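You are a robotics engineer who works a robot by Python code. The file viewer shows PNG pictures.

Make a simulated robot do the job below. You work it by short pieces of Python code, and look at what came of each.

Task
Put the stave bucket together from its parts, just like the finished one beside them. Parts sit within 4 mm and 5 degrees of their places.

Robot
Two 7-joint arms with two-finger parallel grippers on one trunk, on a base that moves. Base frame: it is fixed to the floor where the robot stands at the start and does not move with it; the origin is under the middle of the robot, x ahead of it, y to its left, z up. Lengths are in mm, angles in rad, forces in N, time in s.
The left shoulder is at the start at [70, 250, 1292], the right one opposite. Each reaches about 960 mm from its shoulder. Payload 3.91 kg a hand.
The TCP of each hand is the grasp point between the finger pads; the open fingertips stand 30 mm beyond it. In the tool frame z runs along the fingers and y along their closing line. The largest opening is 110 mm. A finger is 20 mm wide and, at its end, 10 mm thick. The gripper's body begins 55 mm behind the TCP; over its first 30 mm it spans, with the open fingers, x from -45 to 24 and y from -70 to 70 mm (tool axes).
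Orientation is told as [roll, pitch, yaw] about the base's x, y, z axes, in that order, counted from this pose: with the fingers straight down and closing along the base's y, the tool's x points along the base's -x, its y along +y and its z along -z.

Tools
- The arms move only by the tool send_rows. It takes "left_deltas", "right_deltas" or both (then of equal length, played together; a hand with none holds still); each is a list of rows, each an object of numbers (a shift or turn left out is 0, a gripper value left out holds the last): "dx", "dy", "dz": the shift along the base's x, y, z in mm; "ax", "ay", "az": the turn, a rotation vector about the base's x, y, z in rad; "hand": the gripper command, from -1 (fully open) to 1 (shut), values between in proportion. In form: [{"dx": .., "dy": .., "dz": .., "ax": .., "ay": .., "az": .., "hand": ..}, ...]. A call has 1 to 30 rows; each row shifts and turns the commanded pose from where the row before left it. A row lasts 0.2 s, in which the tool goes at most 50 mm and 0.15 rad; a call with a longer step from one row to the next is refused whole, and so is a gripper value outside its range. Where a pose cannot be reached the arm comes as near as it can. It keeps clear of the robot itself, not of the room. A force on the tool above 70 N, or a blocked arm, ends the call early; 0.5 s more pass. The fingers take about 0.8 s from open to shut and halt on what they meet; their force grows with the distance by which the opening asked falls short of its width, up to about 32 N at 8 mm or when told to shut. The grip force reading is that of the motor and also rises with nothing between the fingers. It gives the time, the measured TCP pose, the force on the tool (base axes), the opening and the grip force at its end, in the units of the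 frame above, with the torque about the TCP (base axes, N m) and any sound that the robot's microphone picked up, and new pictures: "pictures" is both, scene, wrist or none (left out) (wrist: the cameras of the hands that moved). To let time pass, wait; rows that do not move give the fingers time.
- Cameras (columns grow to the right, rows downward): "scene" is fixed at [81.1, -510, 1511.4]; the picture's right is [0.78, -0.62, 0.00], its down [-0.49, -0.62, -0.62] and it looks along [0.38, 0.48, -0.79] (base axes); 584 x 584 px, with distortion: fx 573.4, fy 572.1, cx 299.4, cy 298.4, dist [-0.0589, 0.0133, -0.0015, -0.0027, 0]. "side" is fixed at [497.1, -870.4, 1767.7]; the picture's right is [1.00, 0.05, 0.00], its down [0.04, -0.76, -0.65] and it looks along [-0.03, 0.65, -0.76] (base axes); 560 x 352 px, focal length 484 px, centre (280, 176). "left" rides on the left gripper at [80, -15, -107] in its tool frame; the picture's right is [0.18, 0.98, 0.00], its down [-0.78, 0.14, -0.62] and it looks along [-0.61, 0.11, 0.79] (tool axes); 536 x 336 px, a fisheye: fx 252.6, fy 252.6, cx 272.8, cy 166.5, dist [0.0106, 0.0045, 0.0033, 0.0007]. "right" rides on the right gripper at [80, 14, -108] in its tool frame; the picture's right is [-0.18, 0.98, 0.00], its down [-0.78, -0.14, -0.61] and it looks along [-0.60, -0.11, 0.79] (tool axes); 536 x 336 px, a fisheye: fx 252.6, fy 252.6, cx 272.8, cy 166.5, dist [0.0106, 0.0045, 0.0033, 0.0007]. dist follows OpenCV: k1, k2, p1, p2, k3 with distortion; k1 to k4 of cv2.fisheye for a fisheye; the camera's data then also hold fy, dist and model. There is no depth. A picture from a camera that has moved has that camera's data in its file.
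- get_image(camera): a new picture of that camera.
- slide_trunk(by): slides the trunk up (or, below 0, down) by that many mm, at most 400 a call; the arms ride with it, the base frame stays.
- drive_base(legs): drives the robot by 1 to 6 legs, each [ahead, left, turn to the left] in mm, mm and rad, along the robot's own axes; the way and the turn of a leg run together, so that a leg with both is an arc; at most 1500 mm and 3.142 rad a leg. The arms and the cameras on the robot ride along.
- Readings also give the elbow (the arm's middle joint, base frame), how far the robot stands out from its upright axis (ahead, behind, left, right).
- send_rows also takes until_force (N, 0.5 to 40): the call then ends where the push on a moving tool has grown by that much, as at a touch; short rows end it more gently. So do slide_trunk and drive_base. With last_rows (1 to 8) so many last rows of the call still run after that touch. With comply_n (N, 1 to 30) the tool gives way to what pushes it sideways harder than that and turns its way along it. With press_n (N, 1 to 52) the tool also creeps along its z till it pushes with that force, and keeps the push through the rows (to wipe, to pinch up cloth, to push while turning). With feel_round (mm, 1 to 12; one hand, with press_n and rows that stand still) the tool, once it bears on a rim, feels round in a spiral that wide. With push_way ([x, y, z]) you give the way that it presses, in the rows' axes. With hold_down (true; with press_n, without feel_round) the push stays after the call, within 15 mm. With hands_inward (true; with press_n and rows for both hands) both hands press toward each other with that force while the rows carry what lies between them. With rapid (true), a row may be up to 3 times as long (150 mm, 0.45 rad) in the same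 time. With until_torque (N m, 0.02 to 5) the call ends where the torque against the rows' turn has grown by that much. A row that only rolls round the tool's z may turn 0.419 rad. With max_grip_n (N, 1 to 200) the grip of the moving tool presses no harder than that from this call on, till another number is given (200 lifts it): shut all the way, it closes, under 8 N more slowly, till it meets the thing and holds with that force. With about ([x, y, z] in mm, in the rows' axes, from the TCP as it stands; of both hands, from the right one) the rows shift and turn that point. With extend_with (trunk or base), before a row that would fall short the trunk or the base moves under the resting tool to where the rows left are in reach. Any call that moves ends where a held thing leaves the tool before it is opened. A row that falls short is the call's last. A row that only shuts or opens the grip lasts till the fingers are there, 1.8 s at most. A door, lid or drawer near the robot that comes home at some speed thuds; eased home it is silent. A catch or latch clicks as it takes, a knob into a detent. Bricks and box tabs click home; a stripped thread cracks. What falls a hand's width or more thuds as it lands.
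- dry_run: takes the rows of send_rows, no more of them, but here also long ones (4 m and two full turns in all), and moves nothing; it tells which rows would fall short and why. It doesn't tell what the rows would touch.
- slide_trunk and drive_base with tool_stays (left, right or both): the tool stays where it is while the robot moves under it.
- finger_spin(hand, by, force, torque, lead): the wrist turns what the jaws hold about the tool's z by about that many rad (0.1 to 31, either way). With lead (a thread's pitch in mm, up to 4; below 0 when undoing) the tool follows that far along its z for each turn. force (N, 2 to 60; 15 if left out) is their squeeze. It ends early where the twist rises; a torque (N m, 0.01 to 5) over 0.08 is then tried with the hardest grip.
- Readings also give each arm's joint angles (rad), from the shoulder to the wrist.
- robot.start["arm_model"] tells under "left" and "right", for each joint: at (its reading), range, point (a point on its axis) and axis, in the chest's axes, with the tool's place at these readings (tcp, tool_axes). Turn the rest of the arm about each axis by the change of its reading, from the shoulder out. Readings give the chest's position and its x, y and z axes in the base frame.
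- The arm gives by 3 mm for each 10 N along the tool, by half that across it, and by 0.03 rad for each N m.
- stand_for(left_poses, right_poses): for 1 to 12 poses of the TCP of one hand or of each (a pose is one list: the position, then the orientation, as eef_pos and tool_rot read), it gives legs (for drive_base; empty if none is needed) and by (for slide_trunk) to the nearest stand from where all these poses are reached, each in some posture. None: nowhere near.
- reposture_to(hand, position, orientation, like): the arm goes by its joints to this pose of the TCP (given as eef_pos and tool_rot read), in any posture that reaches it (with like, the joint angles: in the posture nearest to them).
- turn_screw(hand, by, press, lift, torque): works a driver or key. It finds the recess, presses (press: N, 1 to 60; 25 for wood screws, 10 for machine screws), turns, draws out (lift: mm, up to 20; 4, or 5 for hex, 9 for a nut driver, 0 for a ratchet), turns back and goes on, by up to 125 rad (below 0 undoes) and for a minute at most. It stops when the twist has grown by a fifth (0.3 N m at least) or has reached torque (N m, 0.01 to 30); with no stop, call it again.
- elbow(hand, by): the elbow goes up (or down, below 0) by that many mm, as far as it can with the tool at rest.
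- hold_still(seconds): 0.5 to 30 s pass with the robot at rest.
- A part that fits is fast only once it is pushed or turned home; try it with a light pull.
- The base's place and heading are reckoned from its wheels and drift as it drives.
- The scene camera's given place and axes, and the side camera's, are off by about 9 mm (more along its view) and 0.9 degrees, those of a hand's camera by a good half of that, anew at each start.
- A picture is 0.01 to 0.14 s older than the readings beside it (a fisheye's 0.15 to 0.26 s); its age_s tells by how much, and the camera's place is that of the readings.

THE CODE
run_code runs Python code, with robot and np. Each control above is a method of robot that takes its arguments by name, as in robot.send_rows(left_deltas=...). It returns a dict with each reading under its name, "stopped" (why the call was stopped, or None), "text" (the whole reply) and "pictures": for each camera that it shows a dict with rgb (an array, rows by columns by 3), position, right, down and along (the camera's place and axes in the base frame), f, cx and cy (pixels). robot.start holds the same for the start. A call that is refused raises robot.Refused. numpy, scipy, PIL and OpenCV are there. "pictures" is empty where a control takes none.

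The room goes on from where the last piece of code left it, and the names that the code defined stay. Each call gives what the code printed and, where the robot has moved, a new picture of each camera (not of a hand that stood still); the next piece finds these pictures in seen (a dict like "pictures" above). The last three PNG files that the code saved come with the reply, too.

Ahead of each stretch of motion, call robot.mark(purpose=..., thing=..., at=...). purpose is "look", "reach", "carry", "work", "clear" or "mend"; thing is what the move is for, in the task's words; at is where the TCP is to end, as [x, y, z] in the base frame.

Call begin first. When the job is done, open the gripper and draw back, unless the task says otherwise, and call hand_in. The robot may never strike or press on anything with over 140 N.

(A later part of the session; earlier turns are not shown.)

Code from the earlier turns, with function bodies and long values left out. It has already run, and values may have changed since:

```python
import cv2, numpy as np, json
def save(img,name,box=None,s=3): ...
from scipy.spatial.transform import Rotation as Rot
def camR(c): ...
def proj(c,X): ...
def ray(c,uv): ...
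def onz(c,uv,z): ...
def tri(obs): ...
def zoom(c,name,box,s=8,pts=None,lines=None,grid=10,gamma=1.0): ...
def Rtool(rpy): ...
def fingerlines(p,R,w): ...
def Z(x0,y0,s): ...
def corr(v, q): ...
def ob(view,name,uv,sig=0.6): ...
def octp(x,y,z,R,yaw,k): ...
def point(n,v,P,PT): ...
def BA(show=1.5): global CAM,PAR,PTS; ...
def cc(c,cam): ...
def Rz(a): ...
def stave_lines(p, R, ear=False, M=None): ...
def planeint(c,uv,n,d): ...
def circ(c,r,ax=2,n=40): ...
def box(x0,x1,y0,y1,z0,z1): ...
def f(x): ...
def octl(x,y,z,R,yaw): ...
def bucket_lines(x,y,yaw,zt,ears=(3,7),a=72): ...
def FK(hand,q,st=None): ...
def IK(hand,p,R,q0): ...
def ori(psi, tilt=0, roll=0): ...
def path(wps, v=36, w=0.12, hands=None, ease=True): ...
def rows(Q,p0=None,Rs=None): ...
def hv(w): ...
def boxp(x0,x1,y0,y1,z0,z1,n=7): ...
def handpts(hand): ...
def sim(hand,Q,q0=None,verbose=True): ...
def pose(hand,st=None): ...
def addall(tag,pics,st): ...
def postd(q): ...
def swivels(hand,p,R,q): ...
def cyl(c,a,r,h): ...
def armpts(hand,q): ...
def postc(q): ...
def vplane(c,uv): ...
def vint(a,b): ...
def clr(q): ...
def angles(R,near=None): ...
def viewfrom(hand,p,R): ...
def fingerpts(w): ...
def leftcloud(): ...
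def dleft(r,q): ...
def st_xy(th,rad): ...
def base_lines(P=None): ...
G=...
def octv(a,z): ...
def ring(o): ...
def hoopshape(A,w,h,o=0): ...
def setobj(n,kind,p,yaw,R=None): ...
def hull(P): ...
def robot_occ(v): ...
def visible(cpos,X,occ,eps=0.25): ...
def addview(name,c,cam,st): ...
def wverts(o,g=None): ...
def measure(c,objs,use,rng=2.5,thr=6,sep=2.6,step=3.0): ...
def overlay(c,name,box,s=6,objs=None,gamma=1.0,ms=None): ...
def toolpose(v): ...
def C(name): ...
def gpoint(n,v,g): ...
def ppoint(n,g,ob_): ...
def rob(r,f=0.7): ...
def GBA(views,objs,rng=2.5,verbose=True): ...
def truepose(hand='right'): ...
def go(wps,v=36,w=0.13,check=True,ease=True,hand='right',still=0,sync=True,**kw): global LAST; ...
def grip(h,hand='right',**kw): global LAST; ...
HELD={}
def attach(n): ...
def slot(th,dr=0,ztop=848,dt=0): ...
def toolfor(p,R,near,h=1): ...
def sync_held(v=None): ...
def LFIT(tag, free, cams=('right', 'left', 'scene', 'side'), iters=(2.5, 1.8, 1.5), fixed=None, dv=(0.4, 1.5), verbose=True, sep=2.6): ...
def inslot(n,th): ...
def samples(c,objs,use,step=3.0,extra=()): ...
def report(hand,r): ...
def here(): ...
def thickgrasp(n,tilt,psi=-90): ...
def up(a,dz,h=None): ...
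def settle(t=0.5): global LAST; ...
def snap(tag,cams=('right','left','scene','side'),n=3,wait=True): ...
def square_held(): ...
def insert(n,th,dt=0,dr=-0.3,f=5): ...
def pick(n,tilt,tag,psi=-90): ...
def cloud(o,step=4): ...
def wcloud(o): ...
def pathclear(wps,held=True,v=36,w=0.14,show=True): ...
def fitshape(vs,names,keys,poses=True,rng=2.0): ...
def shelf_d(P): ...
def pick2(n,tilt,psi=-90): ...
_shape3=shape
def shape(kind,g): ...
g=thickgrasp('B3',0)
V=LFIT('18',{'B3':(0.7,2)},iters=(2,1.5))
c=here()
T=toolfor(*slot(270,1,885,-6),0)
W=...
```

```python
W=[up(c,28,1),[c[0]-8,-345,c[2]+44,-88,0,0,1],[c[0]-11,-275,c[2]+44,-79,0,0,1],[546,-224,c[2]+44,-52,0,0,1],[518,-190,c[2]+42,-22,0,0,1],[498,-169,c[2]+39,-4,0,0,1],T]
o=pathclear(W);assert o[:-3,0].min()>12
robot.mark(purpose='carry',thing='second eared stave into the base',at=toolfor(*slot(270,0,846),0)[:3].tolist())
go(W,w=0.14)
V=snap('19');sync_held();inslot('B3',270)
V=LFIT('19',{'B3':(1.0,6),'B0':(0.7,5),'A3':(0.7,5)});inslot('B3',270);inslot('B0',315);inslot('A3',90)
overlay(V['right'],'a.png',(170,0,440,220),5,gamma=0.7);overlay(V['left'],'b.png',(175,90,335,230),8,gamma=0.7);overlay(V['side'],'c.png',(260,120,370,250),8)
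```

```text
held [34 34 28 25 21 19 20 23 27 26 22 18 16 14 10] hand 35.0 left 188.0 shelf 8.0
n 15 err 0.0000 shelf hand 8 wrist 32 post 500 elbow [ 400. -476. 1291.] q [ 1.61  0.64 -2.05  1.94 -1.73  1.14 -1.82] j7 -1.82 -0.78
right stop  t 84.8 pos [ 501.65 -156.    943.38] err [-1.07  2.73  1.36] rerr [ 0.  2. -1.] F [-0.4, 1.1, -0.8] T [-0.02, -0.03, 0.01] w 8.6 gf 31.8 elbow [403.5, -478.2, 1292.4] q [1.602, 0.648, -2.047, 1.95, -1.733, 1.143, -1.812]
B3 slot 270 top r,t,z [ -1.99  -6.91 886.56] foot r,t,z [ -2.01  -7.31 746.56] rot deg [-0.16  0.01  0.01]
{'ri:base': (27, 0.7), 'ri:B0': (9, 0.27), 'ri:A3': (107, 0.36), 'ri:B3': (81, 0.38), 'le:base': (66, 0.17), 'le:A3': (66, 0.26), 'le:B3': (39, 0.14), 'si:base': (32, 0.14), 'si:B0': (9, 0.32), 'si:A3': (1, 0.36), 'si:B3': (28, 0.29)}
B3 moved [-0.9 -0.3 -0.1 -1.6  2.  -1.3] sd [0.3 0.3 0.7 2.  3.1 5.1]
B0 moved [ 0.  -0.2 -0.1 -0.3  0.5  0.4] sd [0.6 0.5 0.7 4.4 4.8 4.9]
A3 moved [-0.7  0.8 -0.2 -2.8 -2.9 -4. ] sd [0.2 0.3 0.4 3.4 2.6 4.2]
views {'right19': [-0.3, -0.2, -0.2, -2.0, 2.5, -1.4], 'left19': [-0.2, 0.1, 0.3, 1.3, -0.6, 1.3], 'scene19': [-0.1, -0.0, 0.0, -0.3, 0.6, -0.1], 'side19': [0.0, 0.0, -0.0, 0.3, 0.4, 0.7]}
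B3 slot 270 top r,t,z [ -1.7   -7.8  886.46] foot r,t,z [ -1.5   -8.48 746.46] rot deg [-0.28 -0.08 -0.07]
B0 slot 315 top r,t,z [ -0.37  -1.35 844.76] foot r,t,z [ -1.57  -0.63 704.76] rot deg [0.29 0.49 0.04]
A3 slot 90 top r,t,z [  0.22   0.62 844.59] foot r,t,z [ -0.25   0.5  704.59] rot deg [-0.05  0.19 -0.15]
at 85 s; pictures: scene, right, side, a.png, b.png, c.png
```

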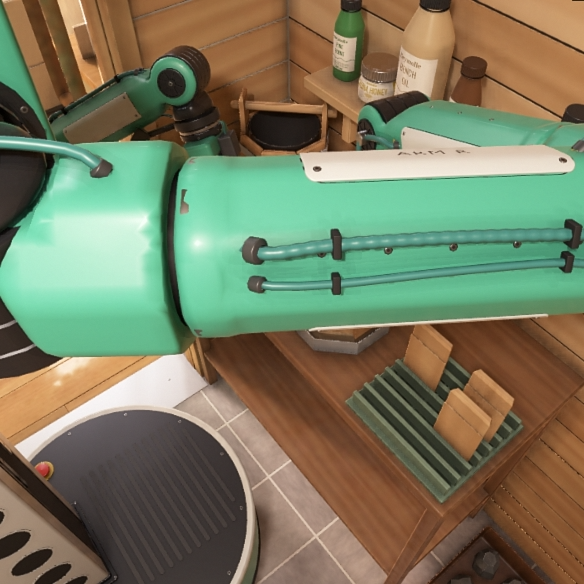

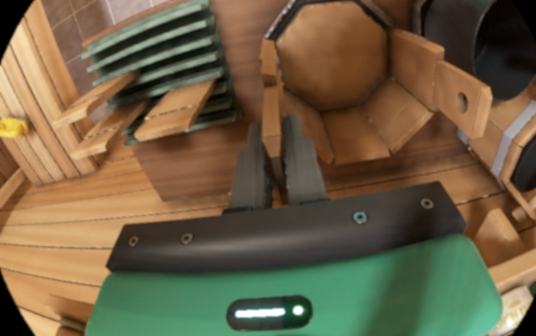

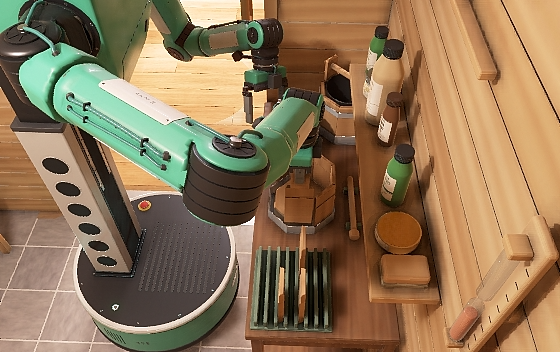

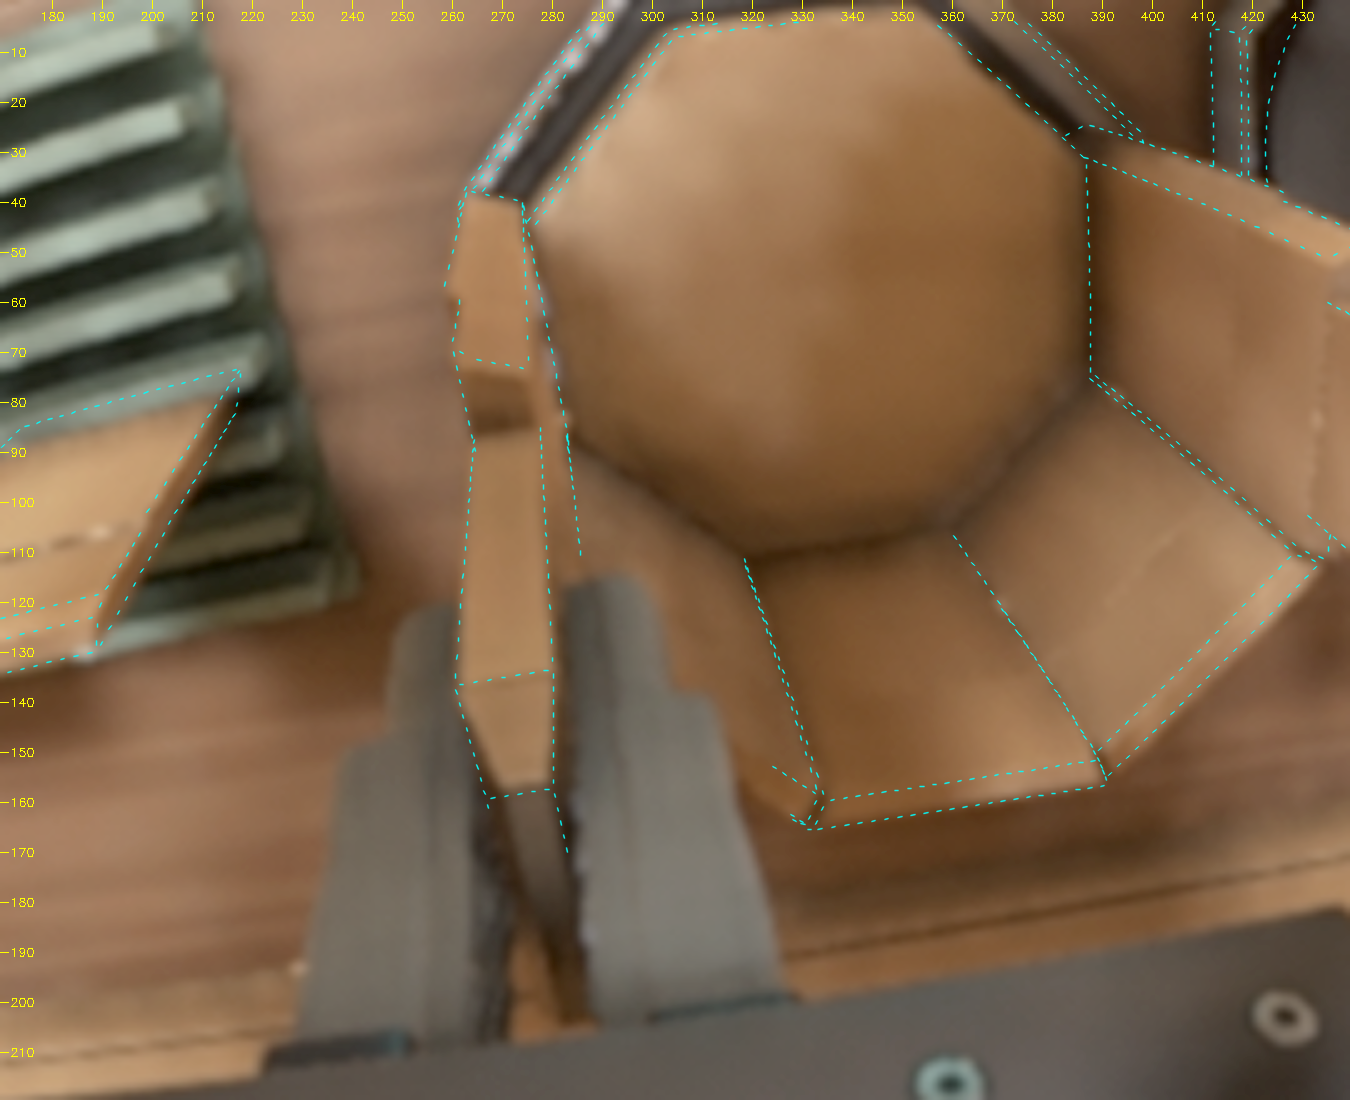

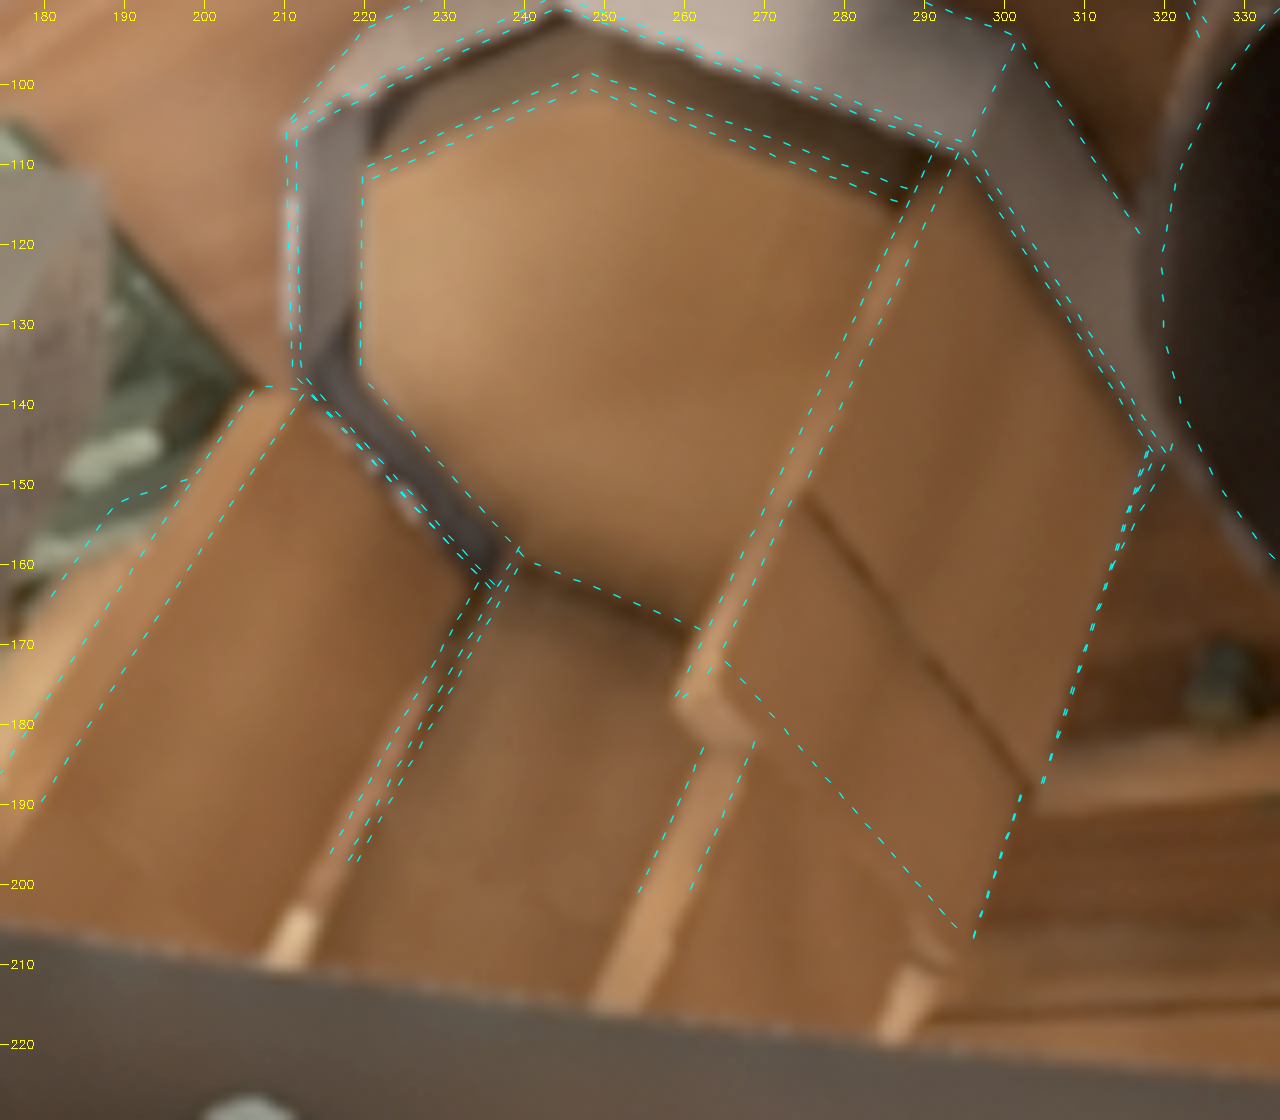

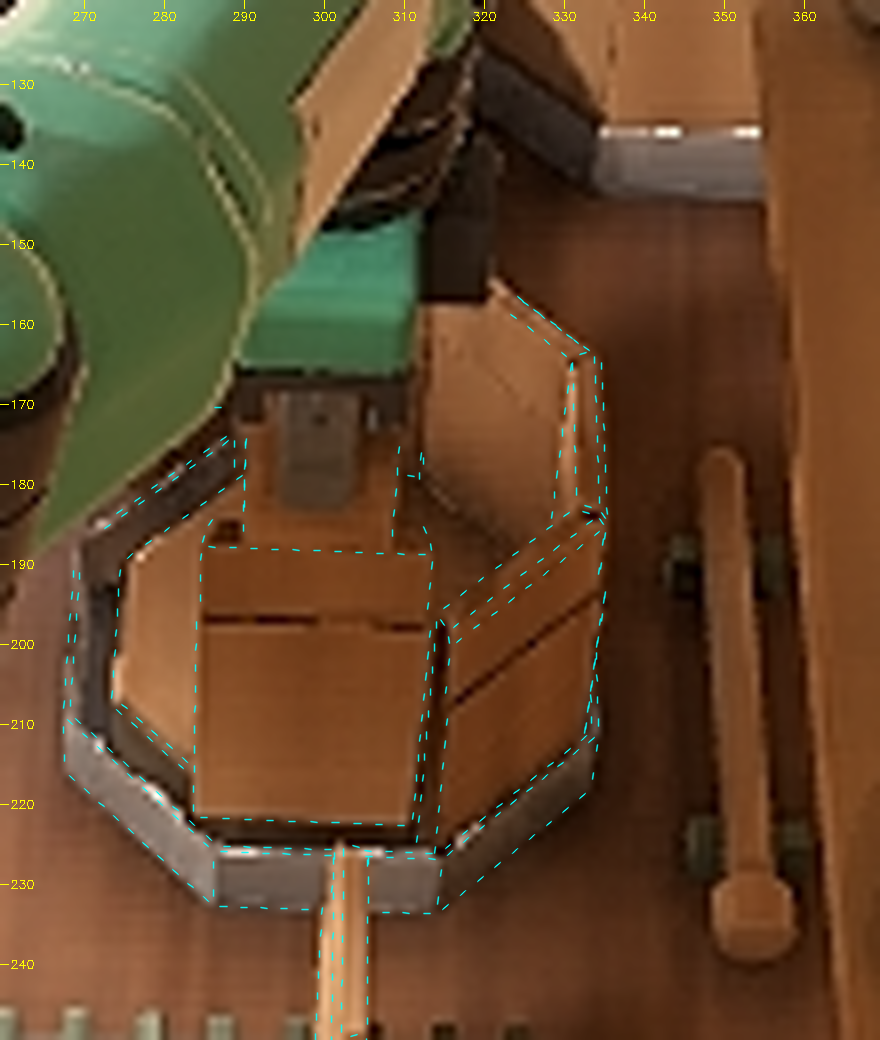

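```python
zt=insert('B3',270,-0.5,-0.5)
V=snap('20');sync_held();V=LFIT('20',{'B3':(0.7,5),'B0':(0.7,5)},iters=(2,1.5));inslot('B3',270);inslot('B0',315)
overlay(V['right'],'a.png',(200,0,470,220),5,gamma=0.7);overlay(V['left'],'b.png',(175,90,335,230),7,gamma=0.7)
```

```text
n 11 err 0.0001 shelf hand 70 wrist 91 post 497 elbow [ 406. -465. 1267.] q [ 1.53  0.61 -2.07  1.87 -1.78  1.08 -1.83] j7 -1.84 -1.82
right stop stopped in row 11 (right hand): the force on the tool change t 88.2 pos [ 508.44 -158.11  901.91] err [-0.54 -0.94  2.8 ] rerr [ 8. -2. -3.] F [-0.2, 1.2, -0.1] T [0.28, 0.13, 0.05] w 8.6 gf 32.2 elbow [405.0, -466.9, 1270.3] q [1.546, 0.62, -2.086, 1.88, -1.778, 1.072, -1.829]
B3 slot 270 top r,t,z [  0.19  -0.9  844.83] foot r,t,z [ -0.88  -0.61 704.83] rot deg [ 0.12  0.44 -0.16]
{'ri:base': (36, 0.43), 'ri:B0': (21, 0.29), 'ri:B3': (54, 0.51), 'le:base': (66, 0.19), 'le:B0': (13, 0.29), 'le:B3': (43, 0.26), 'si:base': (25, 0.13), 'si:B0': (16, 0.3), 'si:B3': (24, 0.52)}
B3 moved [ 0.7  0.3 -0.1  0.8 -2.8 -0.7] sd [0.3 0.3 0.5 2.5 3.1 4.5]
B0 moved [ 0.5  0.2 -0.1  1.7 -0.3  0.9] sd [0.5 0.4 0.6 4.2 4.6 4.7]
views {'right20': [-0.1, 0.4, 0.2, 0.2, 0.9, 0.3], 'left20': [-0.2, -0.0, 0.4, 0.8, 0.0, 1.0], 'scene20': [-0.1, -0.0, 0.0, -0.3, 0.6, -0.1], 'side20': [-0.0, 0.0, -0.0, 0.2, 0.4, 0.8]}
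B3 slot 270 top r,t,z [ -0.05  -0.21 844.72] foot r,t,z [ -1.2    0.45 704.72] rot deg [ 0.27  0.47 -0.19]
B0 slot 315 top r,t,z [ -0.13  -0.88 844.61] foot r,t,z [ -1.47   0.04 704.62] rot deg [0.38 0.55 0.09]
at 89 s; pictures: scene, right, side, a.png, b.png
```

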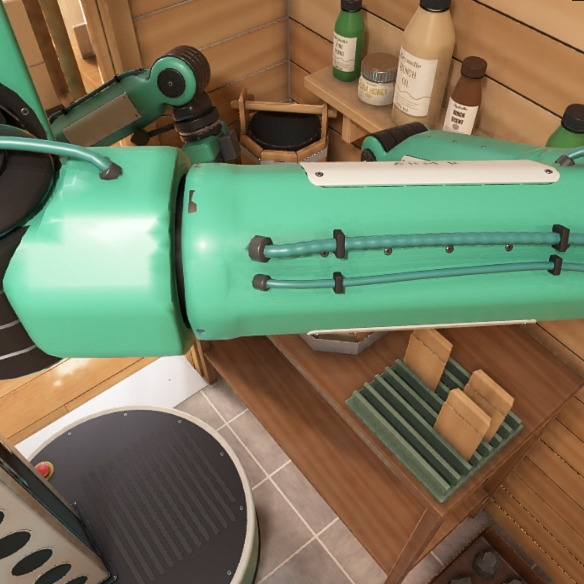

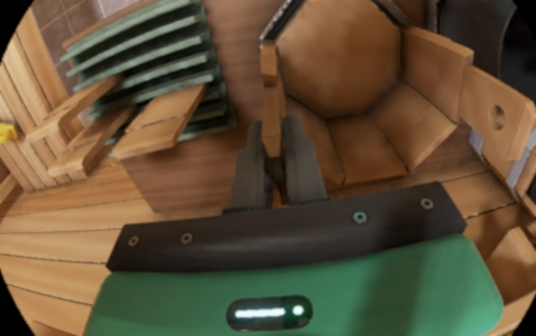

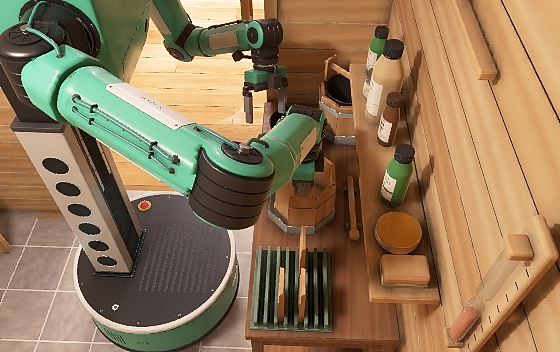

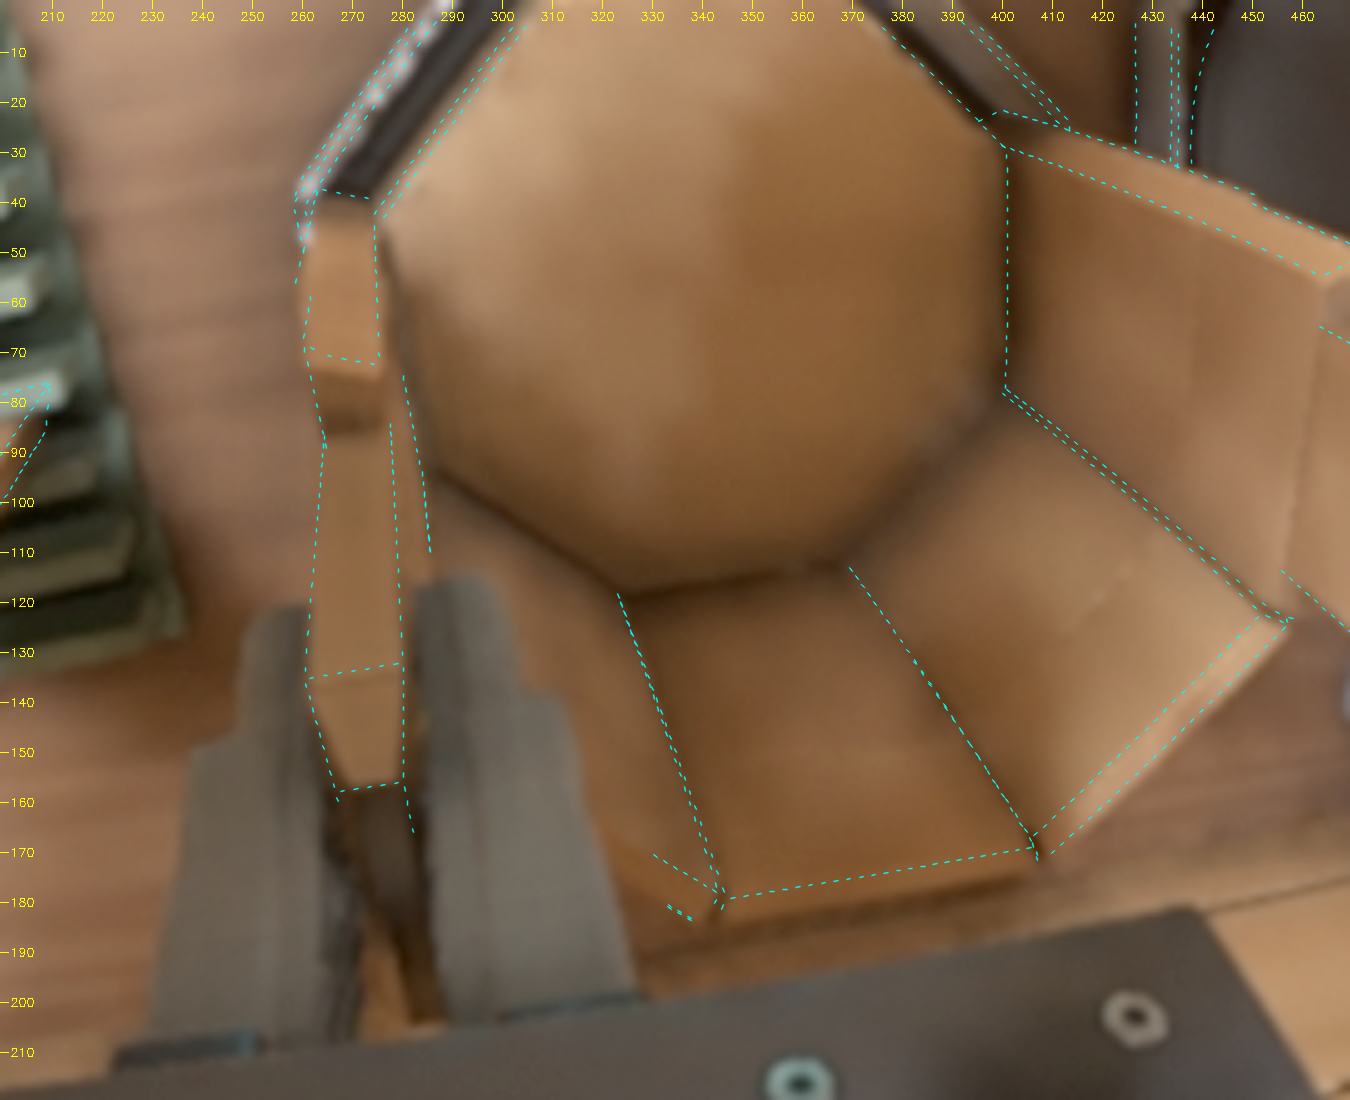

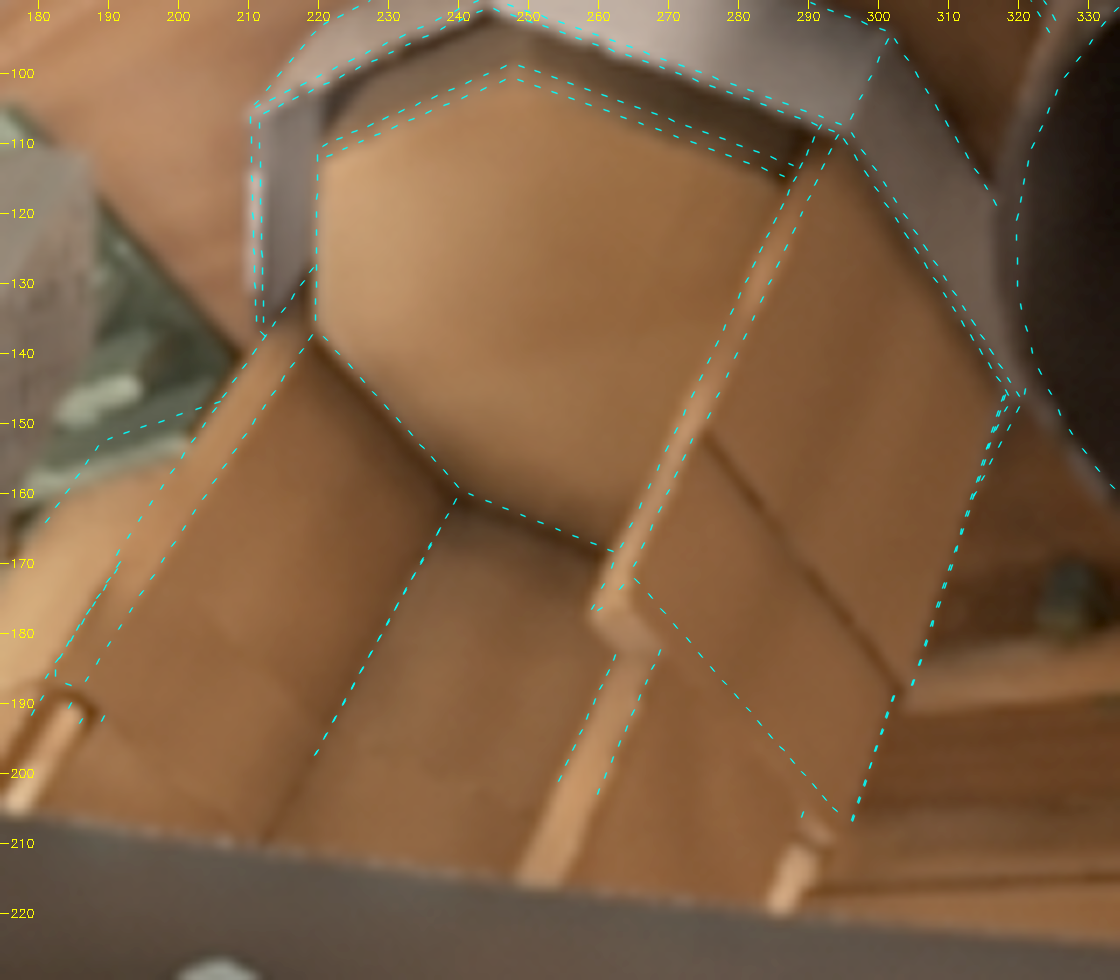

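```python
robot.mark(purpose='clear',thing='second eared stave',at=up(here(),52)[:3].tolist())
grip(hv(28));c=here()
g=thickgrasp('A2',10);print(g)
W=[up(c,52,hv(28)),[510,-215,958,-40,5,0,hv(30)],up(g,46,hv(32))]
o=pathclear(W,held=False);print(o[:,1].round())
robot.mark(purpose='reach',thing='sixth stave',at=g[:3].tolist())
go(W,w=0.14)
V=snap('21');V=LFIT('21',{'A2':(0.7,2),'B3':(0.7,5)},iters=(2,1.5));inslot('B3',270)
pick2('A2',10)
c=here();T=toolfor(*slot(135,-3,885,6),-135);print(T)
W=[up(c,30,1),[c[0]-22,c[1]+2,c[2]+42,-90,10,0,1],[440,-235,c[2]+43,-91,10,0,1],[425,-150,c[2]+43,-98,10,0,1],[438,-70,c[2]+41,-122,10,0,1],T]
o=pathclear(W)
```

```text
right stop  t 89.3 pos [ 509.42 -158.87  900.62] err [ 0.44 -1.69  1.51] rerr [-4. -3. -1.] F [0.4, 0.5, 0.4] T [0.02, 0.02, 0.02] w 27.9 gf 0.1 elbow [408.0, -464.3, 1271.7] q [1.548, 0.614, -2.089, 1.878, -1.78, 1.08, -1.824]
[ 515.58 -276.88  849.97  -89.4    10.      0.      0.42]
held [0 0 0 0 0 0 0 0 0 0 0 0 0 0] hand 7.0 left 181.0 shelf 50.0
[ 9.  9.  9.  9.  8.  7.  8.  8.  9.  9. 10. 12. 15. 20. 25. 30. 35. 40. 46. 52. 58. 56. 50. 44. 37. 30. 23. 20.]
n 14 err 0.0000 shelf hand 50 wrist 71 post 500 elbow [ 316. -565. 1263.] q [ 1.5   0.95 -2.05  1.86 -1.65  0.93 -0.68] j7 -1.83 -0.68
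right stop  t 92.5 pos [ 516.36 -277.62  895.43] err [ 0.78 -0.73 -0.55] rerr [ 2. -5.  5.] F [-0.3, 0.5, 0.2] T [-0.02, -0.01, -0.01] w 31.5 gf 0.1 elbow [313.0, -567.1, 1265.8] q [1.501, 0.956, -2.047, 1.861, -1.66, 0.932, -0.686]
{'ri:base': (21, 0.19), 'ri:A2': (78, 0.61), 'le:base': (66, 0.22), 'le:A2': (10, 0.44), 'le:B3': (41, 0.16), 'si:A2': (11, 0.29)}
A2 moved [-0.8  0.4  0.3  0.4 -2.5  0.4] sd [0.3 0.5 0.7 1.9 1.8 1.9]
B3 moved [-0.1 -0.   0.  -0.5  1.4 -0.1] sd [0.5 0.6 0.7 4.9 4.3 5. ]
views {'right21': [0.5, 0.3, 0.3, 1.8, 0.0, 0.5], 'left21': [-0.3, -0.0, 0.3, 0.8, 0.4, 1.0], 'scene21': [-0.0, -0.0, -0.0, -0.1, 0.4, 0.1], 'side21': [-0.0, -0.0, 0.0, -0.2, 0.3, 0.3]}
B3 slot 270 top r,t,z [ -0.02  -0.32 844.72] foot r,t,z [ -1.11   0.15 704.72] rot deg [ 0.19  0.45 -0.2 ]
n 5 err 0.0000 shelf hand 57 wrist 64 post 652 elbow [ 326. -554. 1242.] q [ 1.42  0.91 -2.07  1.79 -1.69  0.86 -0.68] j7 -0.68 -0.68
right stop  t 94.1 pos [ 516.   -276.7   851.56] err [ 1.16 -0.2   1.29] rerr [ 2. -2. -4.] F [0.1, -0.3, -0.8] T [-0.03, -0.03, -0.01] w 31.5 gf 0.1 elbow [323.5, -558.8, 1240.0] q [1.415, 0.915, -2.054, 1.789, -1.7, 0.866, -0.681]
right stop  t 94.9 pos [ 516.12 -276.36  851.85] err [1.28 0.14 1.57] rerr [ 2. -2. -4.] F [0.1, 0.8, -0.4] T [0.01, 0.0, 0.0] w 8.8 gf 32.2 elbow [323.5, -558.8, 1240.0] q [1.415, 0.913, -2.054, 1.789, -1.7, 0.866, -0.681]
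offset across -1.2551038784428057
[ 449.67  -33.22  888.31 -134.59   10.08   -0.      1.  ]
held [40 40 46 58 45 30 17 17 17 16 15  9] hand 29.0 left 56.0 shelf 56.0
at 95 s; pictures: scene, right, side
```

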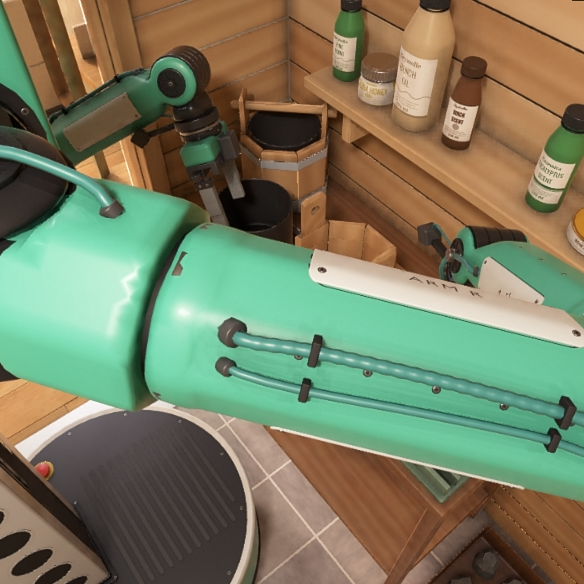

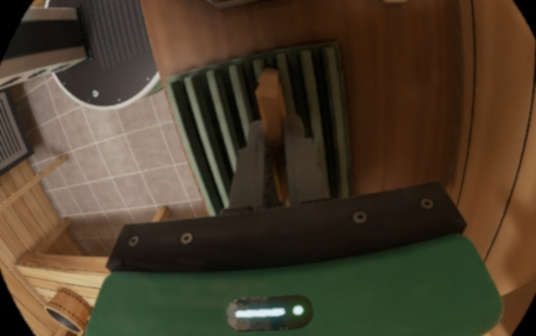

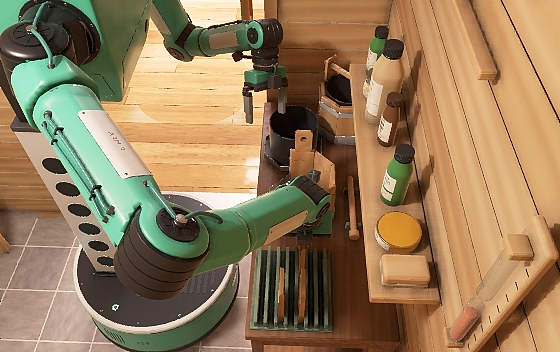

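```python
zs=Z(340,270,6);zd=Z(240,200,9)
rt=tri([(C('scene0'),zs(662,1305)),(C('side0'),zd(150,1100))]);print('rail top',rt,tri([(C('scene0'),zs(1090,905)),(C('side0'),zd(792,1125))]))
assert rt[0][2]<736
W=[up(c,36,1),[c[0]-22,c[1]+2,c[2]+46,-90,10,0,1],[440,-235,c[2]+45,-91,10,0,1],[425,-150,c[2]+43,-98,10,0,1],[438,-70,c[2]+41,-122,10,0,1],T]
robot.mark(purpose='carry',thing='sixth stave into the base',at=toolfor(*slot(135,0,846),-135)[:3].tolist())
go(W,w=0.14)
V=snap('22');sync_held();inslot('A2',135)
V=LFIT('22',{'A2':(1.0,6),'A3':(0.7,5),'B3':(0.7,5)});inslot('A2',135);inslot('A3',90);inslot('B3',270)
overlay(V['right'],'a.png',(200,0,500,220),5,gamma=0.7);overlay(V['left'],'b.png',(185,60,345,220),7,gamma=0.7)
```

```text
rail top (array([ 416.9 , -429.43,  733.33]), [array([-0.1, -0.4]), array([-0.1,  0.2])]) (array([ 577.03, -426.92,  732.98]), [array([0.1, 0.4]), array([ 0.1, -0.3])])
n 12 err 0.0000 shelf hand 56 wrist 64 post 400 elbow [ 421. -412. 1181.] q [ 1.29  0.47 -1.86  1.98 -2.12  1.18  0.86] j7 -0.68 0.86
right stop  t 98.8 pos [450.28 -34.93 886.93] err [ 0.61 -1.71 -1.38] rerr [-1.  7.  1.] F [1.1, 0.4, -0.8] T [0.0, 0.0, -0.01] w 8.8 gf 32.2 elbow [419.0, -413.5, 1181.9] q [1.278, 0.469, -1.857, 1.97, -2.121, 1.185, 0.846]
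A2 slot 135 top r,t,z [ -4.49   6.82 883.49] foot r,t,z [ -3.87   7.69 743.5 ] rot deg [ 0.35 -0.25  0.09]
{'ri:base': (31, 0.57), 'ri:A2': (43, 0.26), 'ri:A3': (24, 0.25), 'ri:B3': (87, 0.37), 'le:base': (43, 0.14), 'le:A2': (53, 0.16), 'le:A3': (61, 0.19), 'le:B3': (1, 0.71), 'si:base': (24, 0.19), 'si:A3': (21, 0.13), 'si:B3': (39, 0.15)}
A2 moved [-0.9 -0.4  0.5 -0.6 -2.2  0.7] sd [0.3 0.3 0.9 3.9 3.3 4.9]
A3 moved [ 0.4 -0.9  0.   2.9  0.9  0.3] sd [0.3 0.3 0.6 3.5 3.6 4.3]
B3 moved [ 1.2 -0.1 -0.2  0.7 -0.2  0.2] sd [0.2 0.4 0.4 4.7 2.6 4.9]
views {'right22': [0.1, 0.3, -0.8, 1.6, -0.6, -2.2], 'left22': [-0.2, 0.0, 0.2, 1.1, 0.3, 1.2], 'scene22': [-0.1, -0.0, 0.0, -0.4, 0.8, -0.1], 'side22': [0.0, -0.0, -0.0, 0.1, 0.3, 0.8]}
A2 slot 135 top r,t,z [ -4.16   7.72 883.98] foot r,t,z [ -3.83   8.43 743.98] rot deg [ 0.29 -0.14  0.13]
A3 slot 90 top r,t,z [ -0.73   0.23 844.62] foot r,t,z [ -0.79   0.23 704.62] rot deg [ 0.    0.02 -0.13]
B3 slot 270 top r,t,z [  0.13   0.83 844.56] foot r,t,z [ -1.06   1.33 704.56] rot deg [ 0.21  0.49 -0.18]
at 99 s; pictures: scene, right, side, a.png, b.png
```

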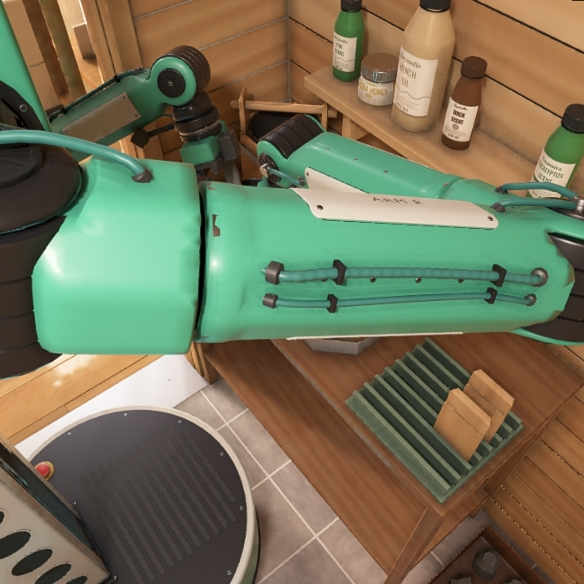

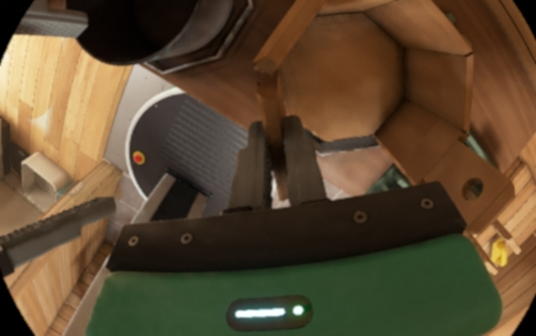

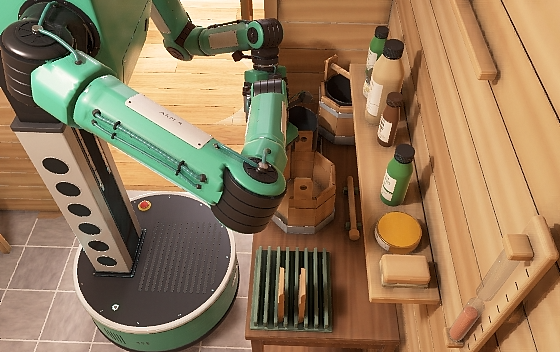

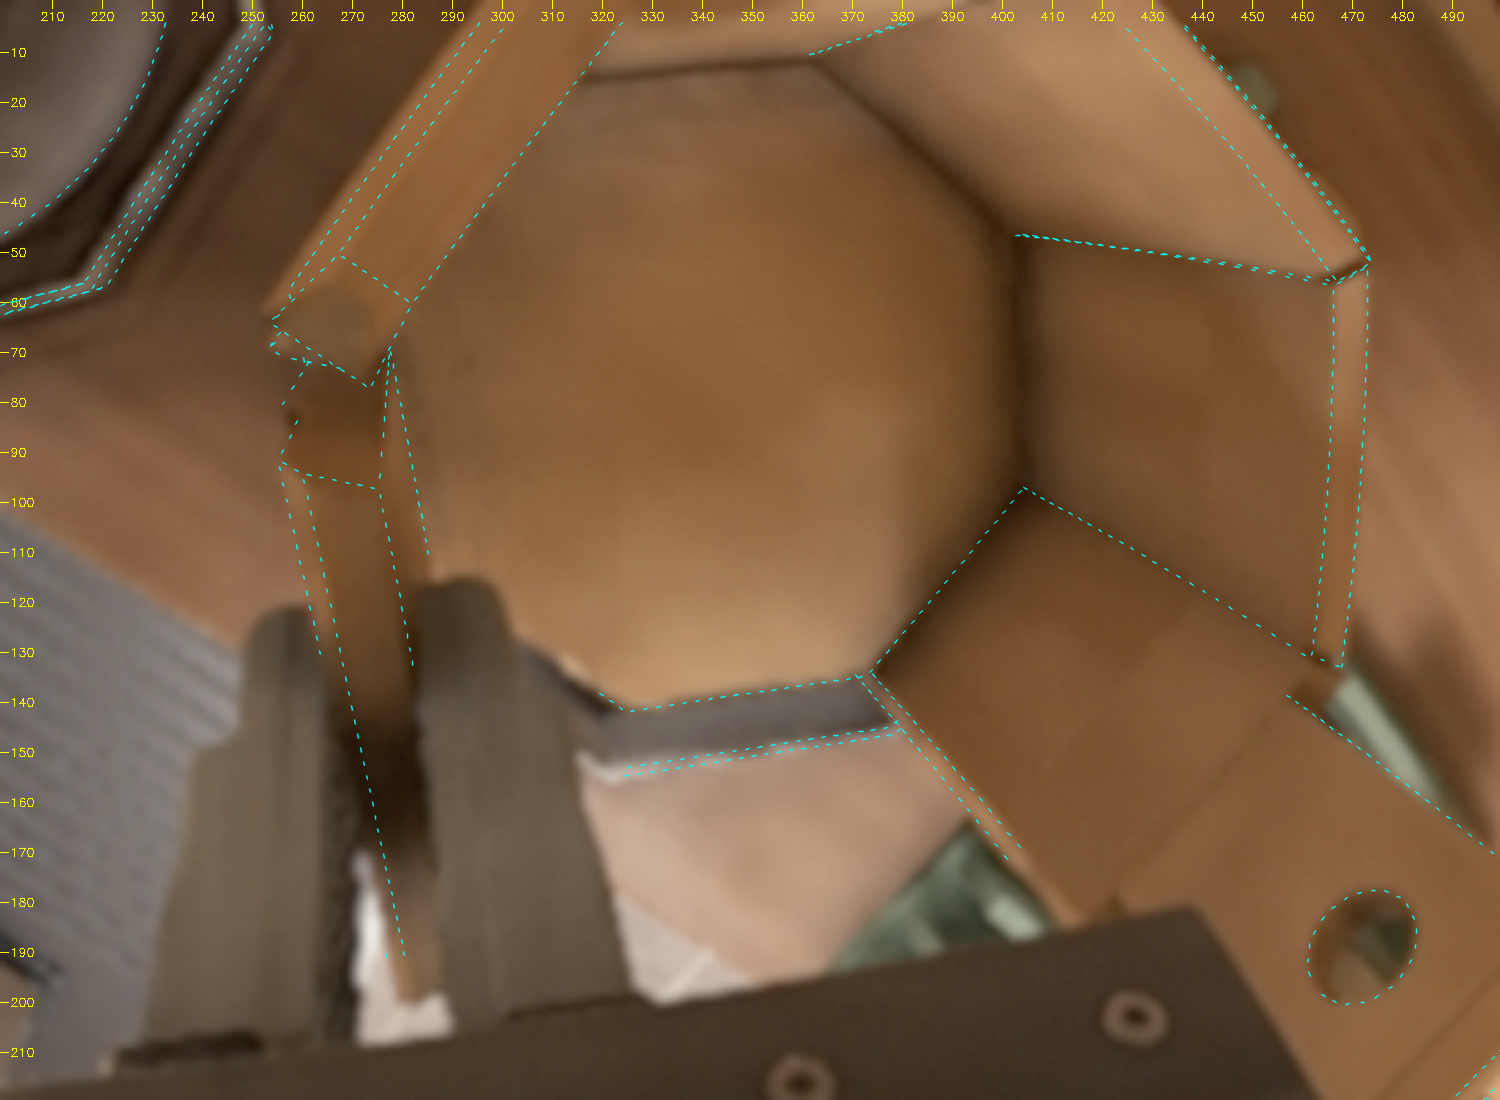

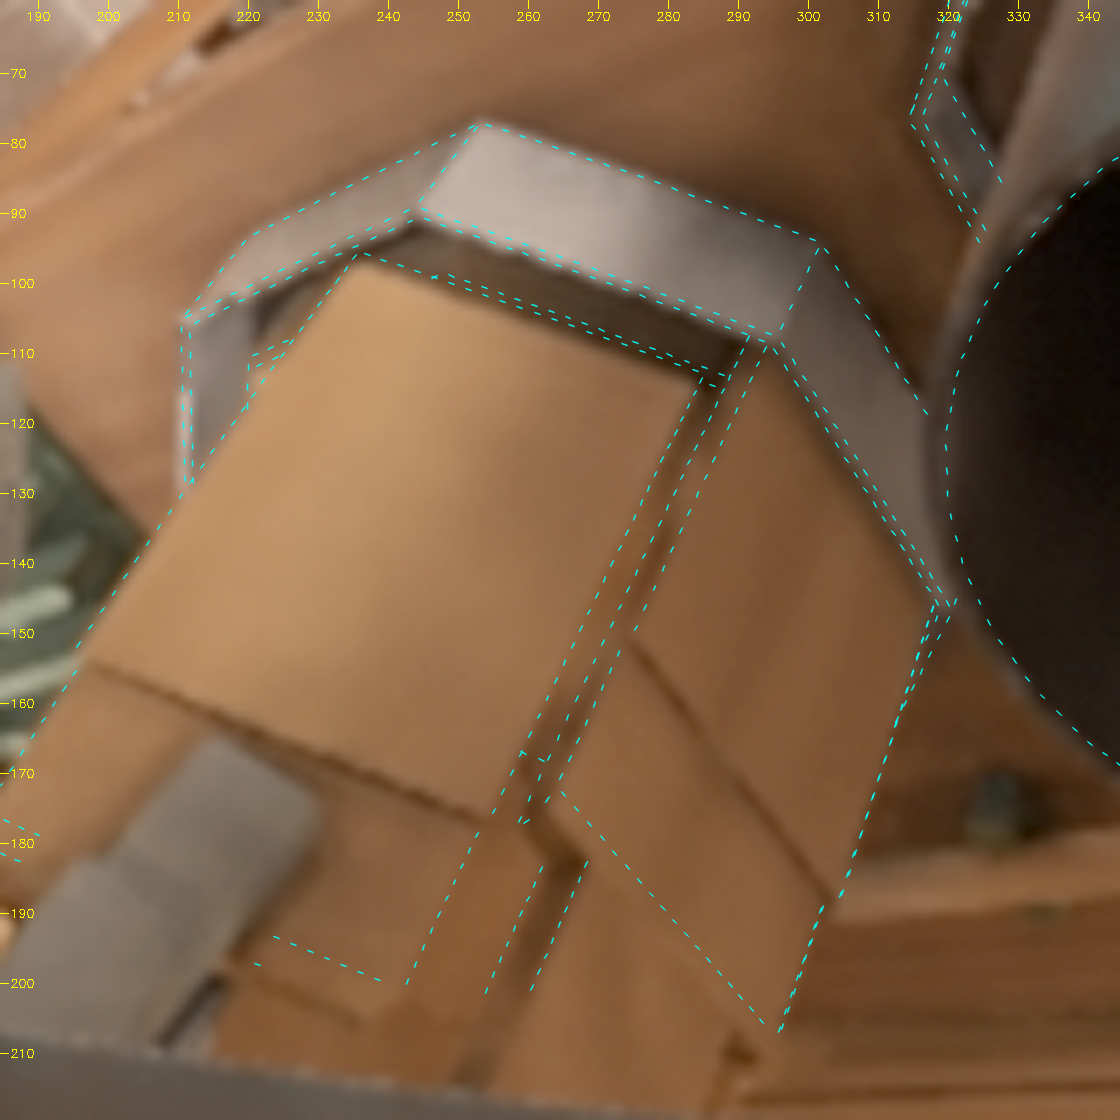

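```python
attach('A2');o=pathclear([toolfor(*slot(135,-0.5,880,0),-135),toolfor(*slot(135,-0.5,844,0),-135)])
zt=insert('A2',135,-0.1,-0.5)
V=snap('23');sync_held();V=LFIT('23',{'A2':(0.7,5),'A3':(0.7,5)},iters=(2,1.5));inslot('A2',135);inslot('A3',90)
overlay(V['left'],'b.png',(185,60,345,220),6,gamma=0.7)
assert zt<847.5
robot.mark(purpose='clear',thing='sixth stave',at=up(here(),45)[:3].tolist())
grip(hv(28));c=here()
g=thickgrasp('B1',-15);print(g)
W=[[c[0]-2,c[1]-2,c[2]+45,*c[3:6],hv(28)],[425,-110,915,-118,4,0,hv(30)],[440,-280,920,-96,-10,0,hv(32)],up(g,44,hv(32))]
o=pathclear(W,held=False);print(o[:,1].round());assert o[6:,1].min()>12
robot.mark(purpose='reach',thing='seventh stave',at=g[:3].tolist())
go(W,w=0.14)
V=snap('24');V=LFIT('24',{'B1':(0.7,2),'A2':(0.7,5)},iters=(2,1.5));inslot('A2',135)
pick2('B1',-15)
c=here();T=toolfor(*slot(225,1,885,-6),-45);print(T)
W=[up(c,36,1),[c[0]-10,c[1]+40,c[2]+46,-88,-15,0,1],[440,-235,c[2]+45,-70,-15,0,1],[432,-160,c[2]+41,-50,-15,0,1],T]
o=pathclear(W)
```

```text
held [6 0 0] hand 17.0 left 43.0 shelf 86.0
n 11 err 0.0001 shelf hand 86 wrist 149 post 393 elbow [ 416. -399. 1156.] q [ 1.21  0.43 -1.89  1.88 -2.18  1.13  0.84] j7 0.84 0.85
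right stop stopped in row 11 (right hand): the force on the tool change t 102.3 pos [451.12 -26.41 847.19] err [-1.78  0.16  2.34] rerr [ 1. -7. -6.] F [0.9, -0.2, -0.8] T [-0.04, -0.05, 0.01] w 8.8 gf 31.9 elbow [417.4, -402.4, 1160.7] q [1.225, 0.433, -1.892, 1.902, -2.19, 1.138, 0.866]
A2 slot 135 top r,t,z [  1.05   1.03 844.37] foot r,t,z [  0.37   0.23 704.37] rot deg [-0.33  0.27 -0.33]
{'ri:base': (36, 0.2), 'ri:A2': (26, 0.27), 'ri:A3': (71, 0.18), 'le:base': (44, 0.23), 'le:A2': (43, 0.25), 'le:A3': (31, 0.32), 'si:base': (22, 0.1), 'si:A2': (4, 0.1), 'si:A3': (25, 0.17)}
A2 moved [-0.5 -0.  -0.3 -1.9  1.1  1.4] sd [0.3 0.3 0.4 4.6 4.  4.5]
A3 moved [ 0.1 -0.7  0.  -3.4  3.9  0.5] sd [0.3 0.2 0.6 1.5 3.3 3.9]
views {'right23': [-0.1, 0.5, 0.1, 1.2, 0.4, -1.1], 'left23': [-0.5, 0.1, -0.2, 1.3, 1.7, 1.1], 'scene23': [-0.1, -0.0, 0.0, -0.4, 0.8, -0.1], 'side23': [0.0, 0.0, 0.0, 0.3, 0.2, 0.7]}
A2 slot 135 top r,t,z [ -0.3    0.67 844.93] foot r,t,z [ -1.07   0.62 704.93] rot deg [-0.02  0.31 -0.41]
A3 slot 90 top r,t,z [ -1.47   0.11 844.63] foot r,t,z [ -2.     0.66 704.63] rot deg [ 0.22  0.22 -0.1 ]
right stop  t 103.4 pos [453.13 -27.08 848.05] err [ 0.22 -0.51  3.2 ] rerr [-2. -4. -9.] F [-0.7, 0.2, 0.5] T [0.0, 0.0, 0.01] w 28.0 gf 0.0 elbow [417.9, -400.3, 1158.4] q [1.225, 0.433, -1.89, 1.897, -2.18, 1.138, 0.859]
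[ 471.39 -378.76  848.94  -88.59  -15.      0.      0.42]
held [0 0 0 0 0 0 0 0 0 0 0 0 0] hand 8.0 left 43.0 shelf 86.0
[ 8.  8.  8. 18. 27. 31. 37. 44. 50. 42. 34. 30. 32. 39. 51. 64. 79. 80. 72. 59. 48. 39. 31. 23. 19. 18.]
n 13 err 0.0000 shelf hand 86 wrist 121 post 393 elbow [ 290. -584. 1277.] q [ 1.57  1.03 -2.18  1.97 -1.99  1.24 -0.51] j7 -0.51 0.86
right stop  t 107.0 pos [ 470.36 -378.03  892.8 ] err [-1.03  0.74 -0.14] rerr [3. 3. 2.] F [-0.7, 0.0, 0.5] T [0.02, 0.02, -0.02] w 32.2 gf 0.0 elbow [287.0, -584.4, 1278.1] q [1.571, 1.033, -2.185, 1.976, -1.99, 1.234, -0.511]
{'ri:B1': (87, 0.35), 'le:base': (45, 0.19), 'le:A2': (60, 0.19), 'si:base': (9, 0.08), 'si:B1': (41, 0.32), 'si:A2': (4, 0.61)}
B1 moved [-0.2 -0.4  0.4 -0.4  1.8 -0.3] sd [0.3 0.6 0.6 2.  1.6 1.9]
A2 moved [ 0.2 -0.2 -0.4 -1.1 -0.7  0.6] sd [0.4 0.5 0.4 4.7 4.2 4.8]
views {'right24': [-0.1, -0.0, 0.1, -0.2, -0.1, -0.4], 'left24': [-0.6, 0.2, -0.2, 1.2, 1.9, 1.1], 'scene24': [0.0, 0.0, 0.0, 0.5, -0.4, -0.1], 'side24': [-0.0, 0.0, -0.0, 0.1, 0.4, 0.2]}
A2 slot 135 top r,t,z [ -0.56   0.67 844.57] foot r,t,z [ -1.51   0.66 704.58] rot deg [-0.    0.39 -0.37]
n 5 err 0.0001 shelf hand 102 wrist 107 post 672 elbow [ 304. -573. 1258.] q [ 1.49  0.98 -2.2   1.9  -2.04  1.16 -0.48] j7 -0.51 -0.48
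right stop  t 108.9 pos [ 471.98 -377.76  850.55] err [0.78 1.37 1.24] rerr [2. 2. 1.] F [0.5, 0.2, 0.6] T [0.03, 0.01, 0.02] w 32.2 gf 0.0 elbow [300.9, -575.1, 1250.0] q [1.449, 0.997, -2.145, 1.899, -2.047, 1.187, -0.499]
right stop  t 109.4 pos [ 472.1  -377.61  850.7 ] err [0.9  1.52 1.38] rerr [3. 3. 1.] F [0.0, 0.1, -0.4] T [0.01, -0.01, -0.01] w 9.1 gf 32.1 elbow [300.9, -575.1, 1250.0] q [1.45, 0.997, -2.145, 1.899, -2.046, 1.187, -0.499]
offset across -0.8991145719337745
[ 445.29 -128.22  887.71  -44.59  -14.86   -0.      1.  ]
held [33 33 38 44 54 73 53 40 26  9] hand 19.0 left 61.0 shelf 100.0
at 110 s; pictures: scene, right, side, b.png
```

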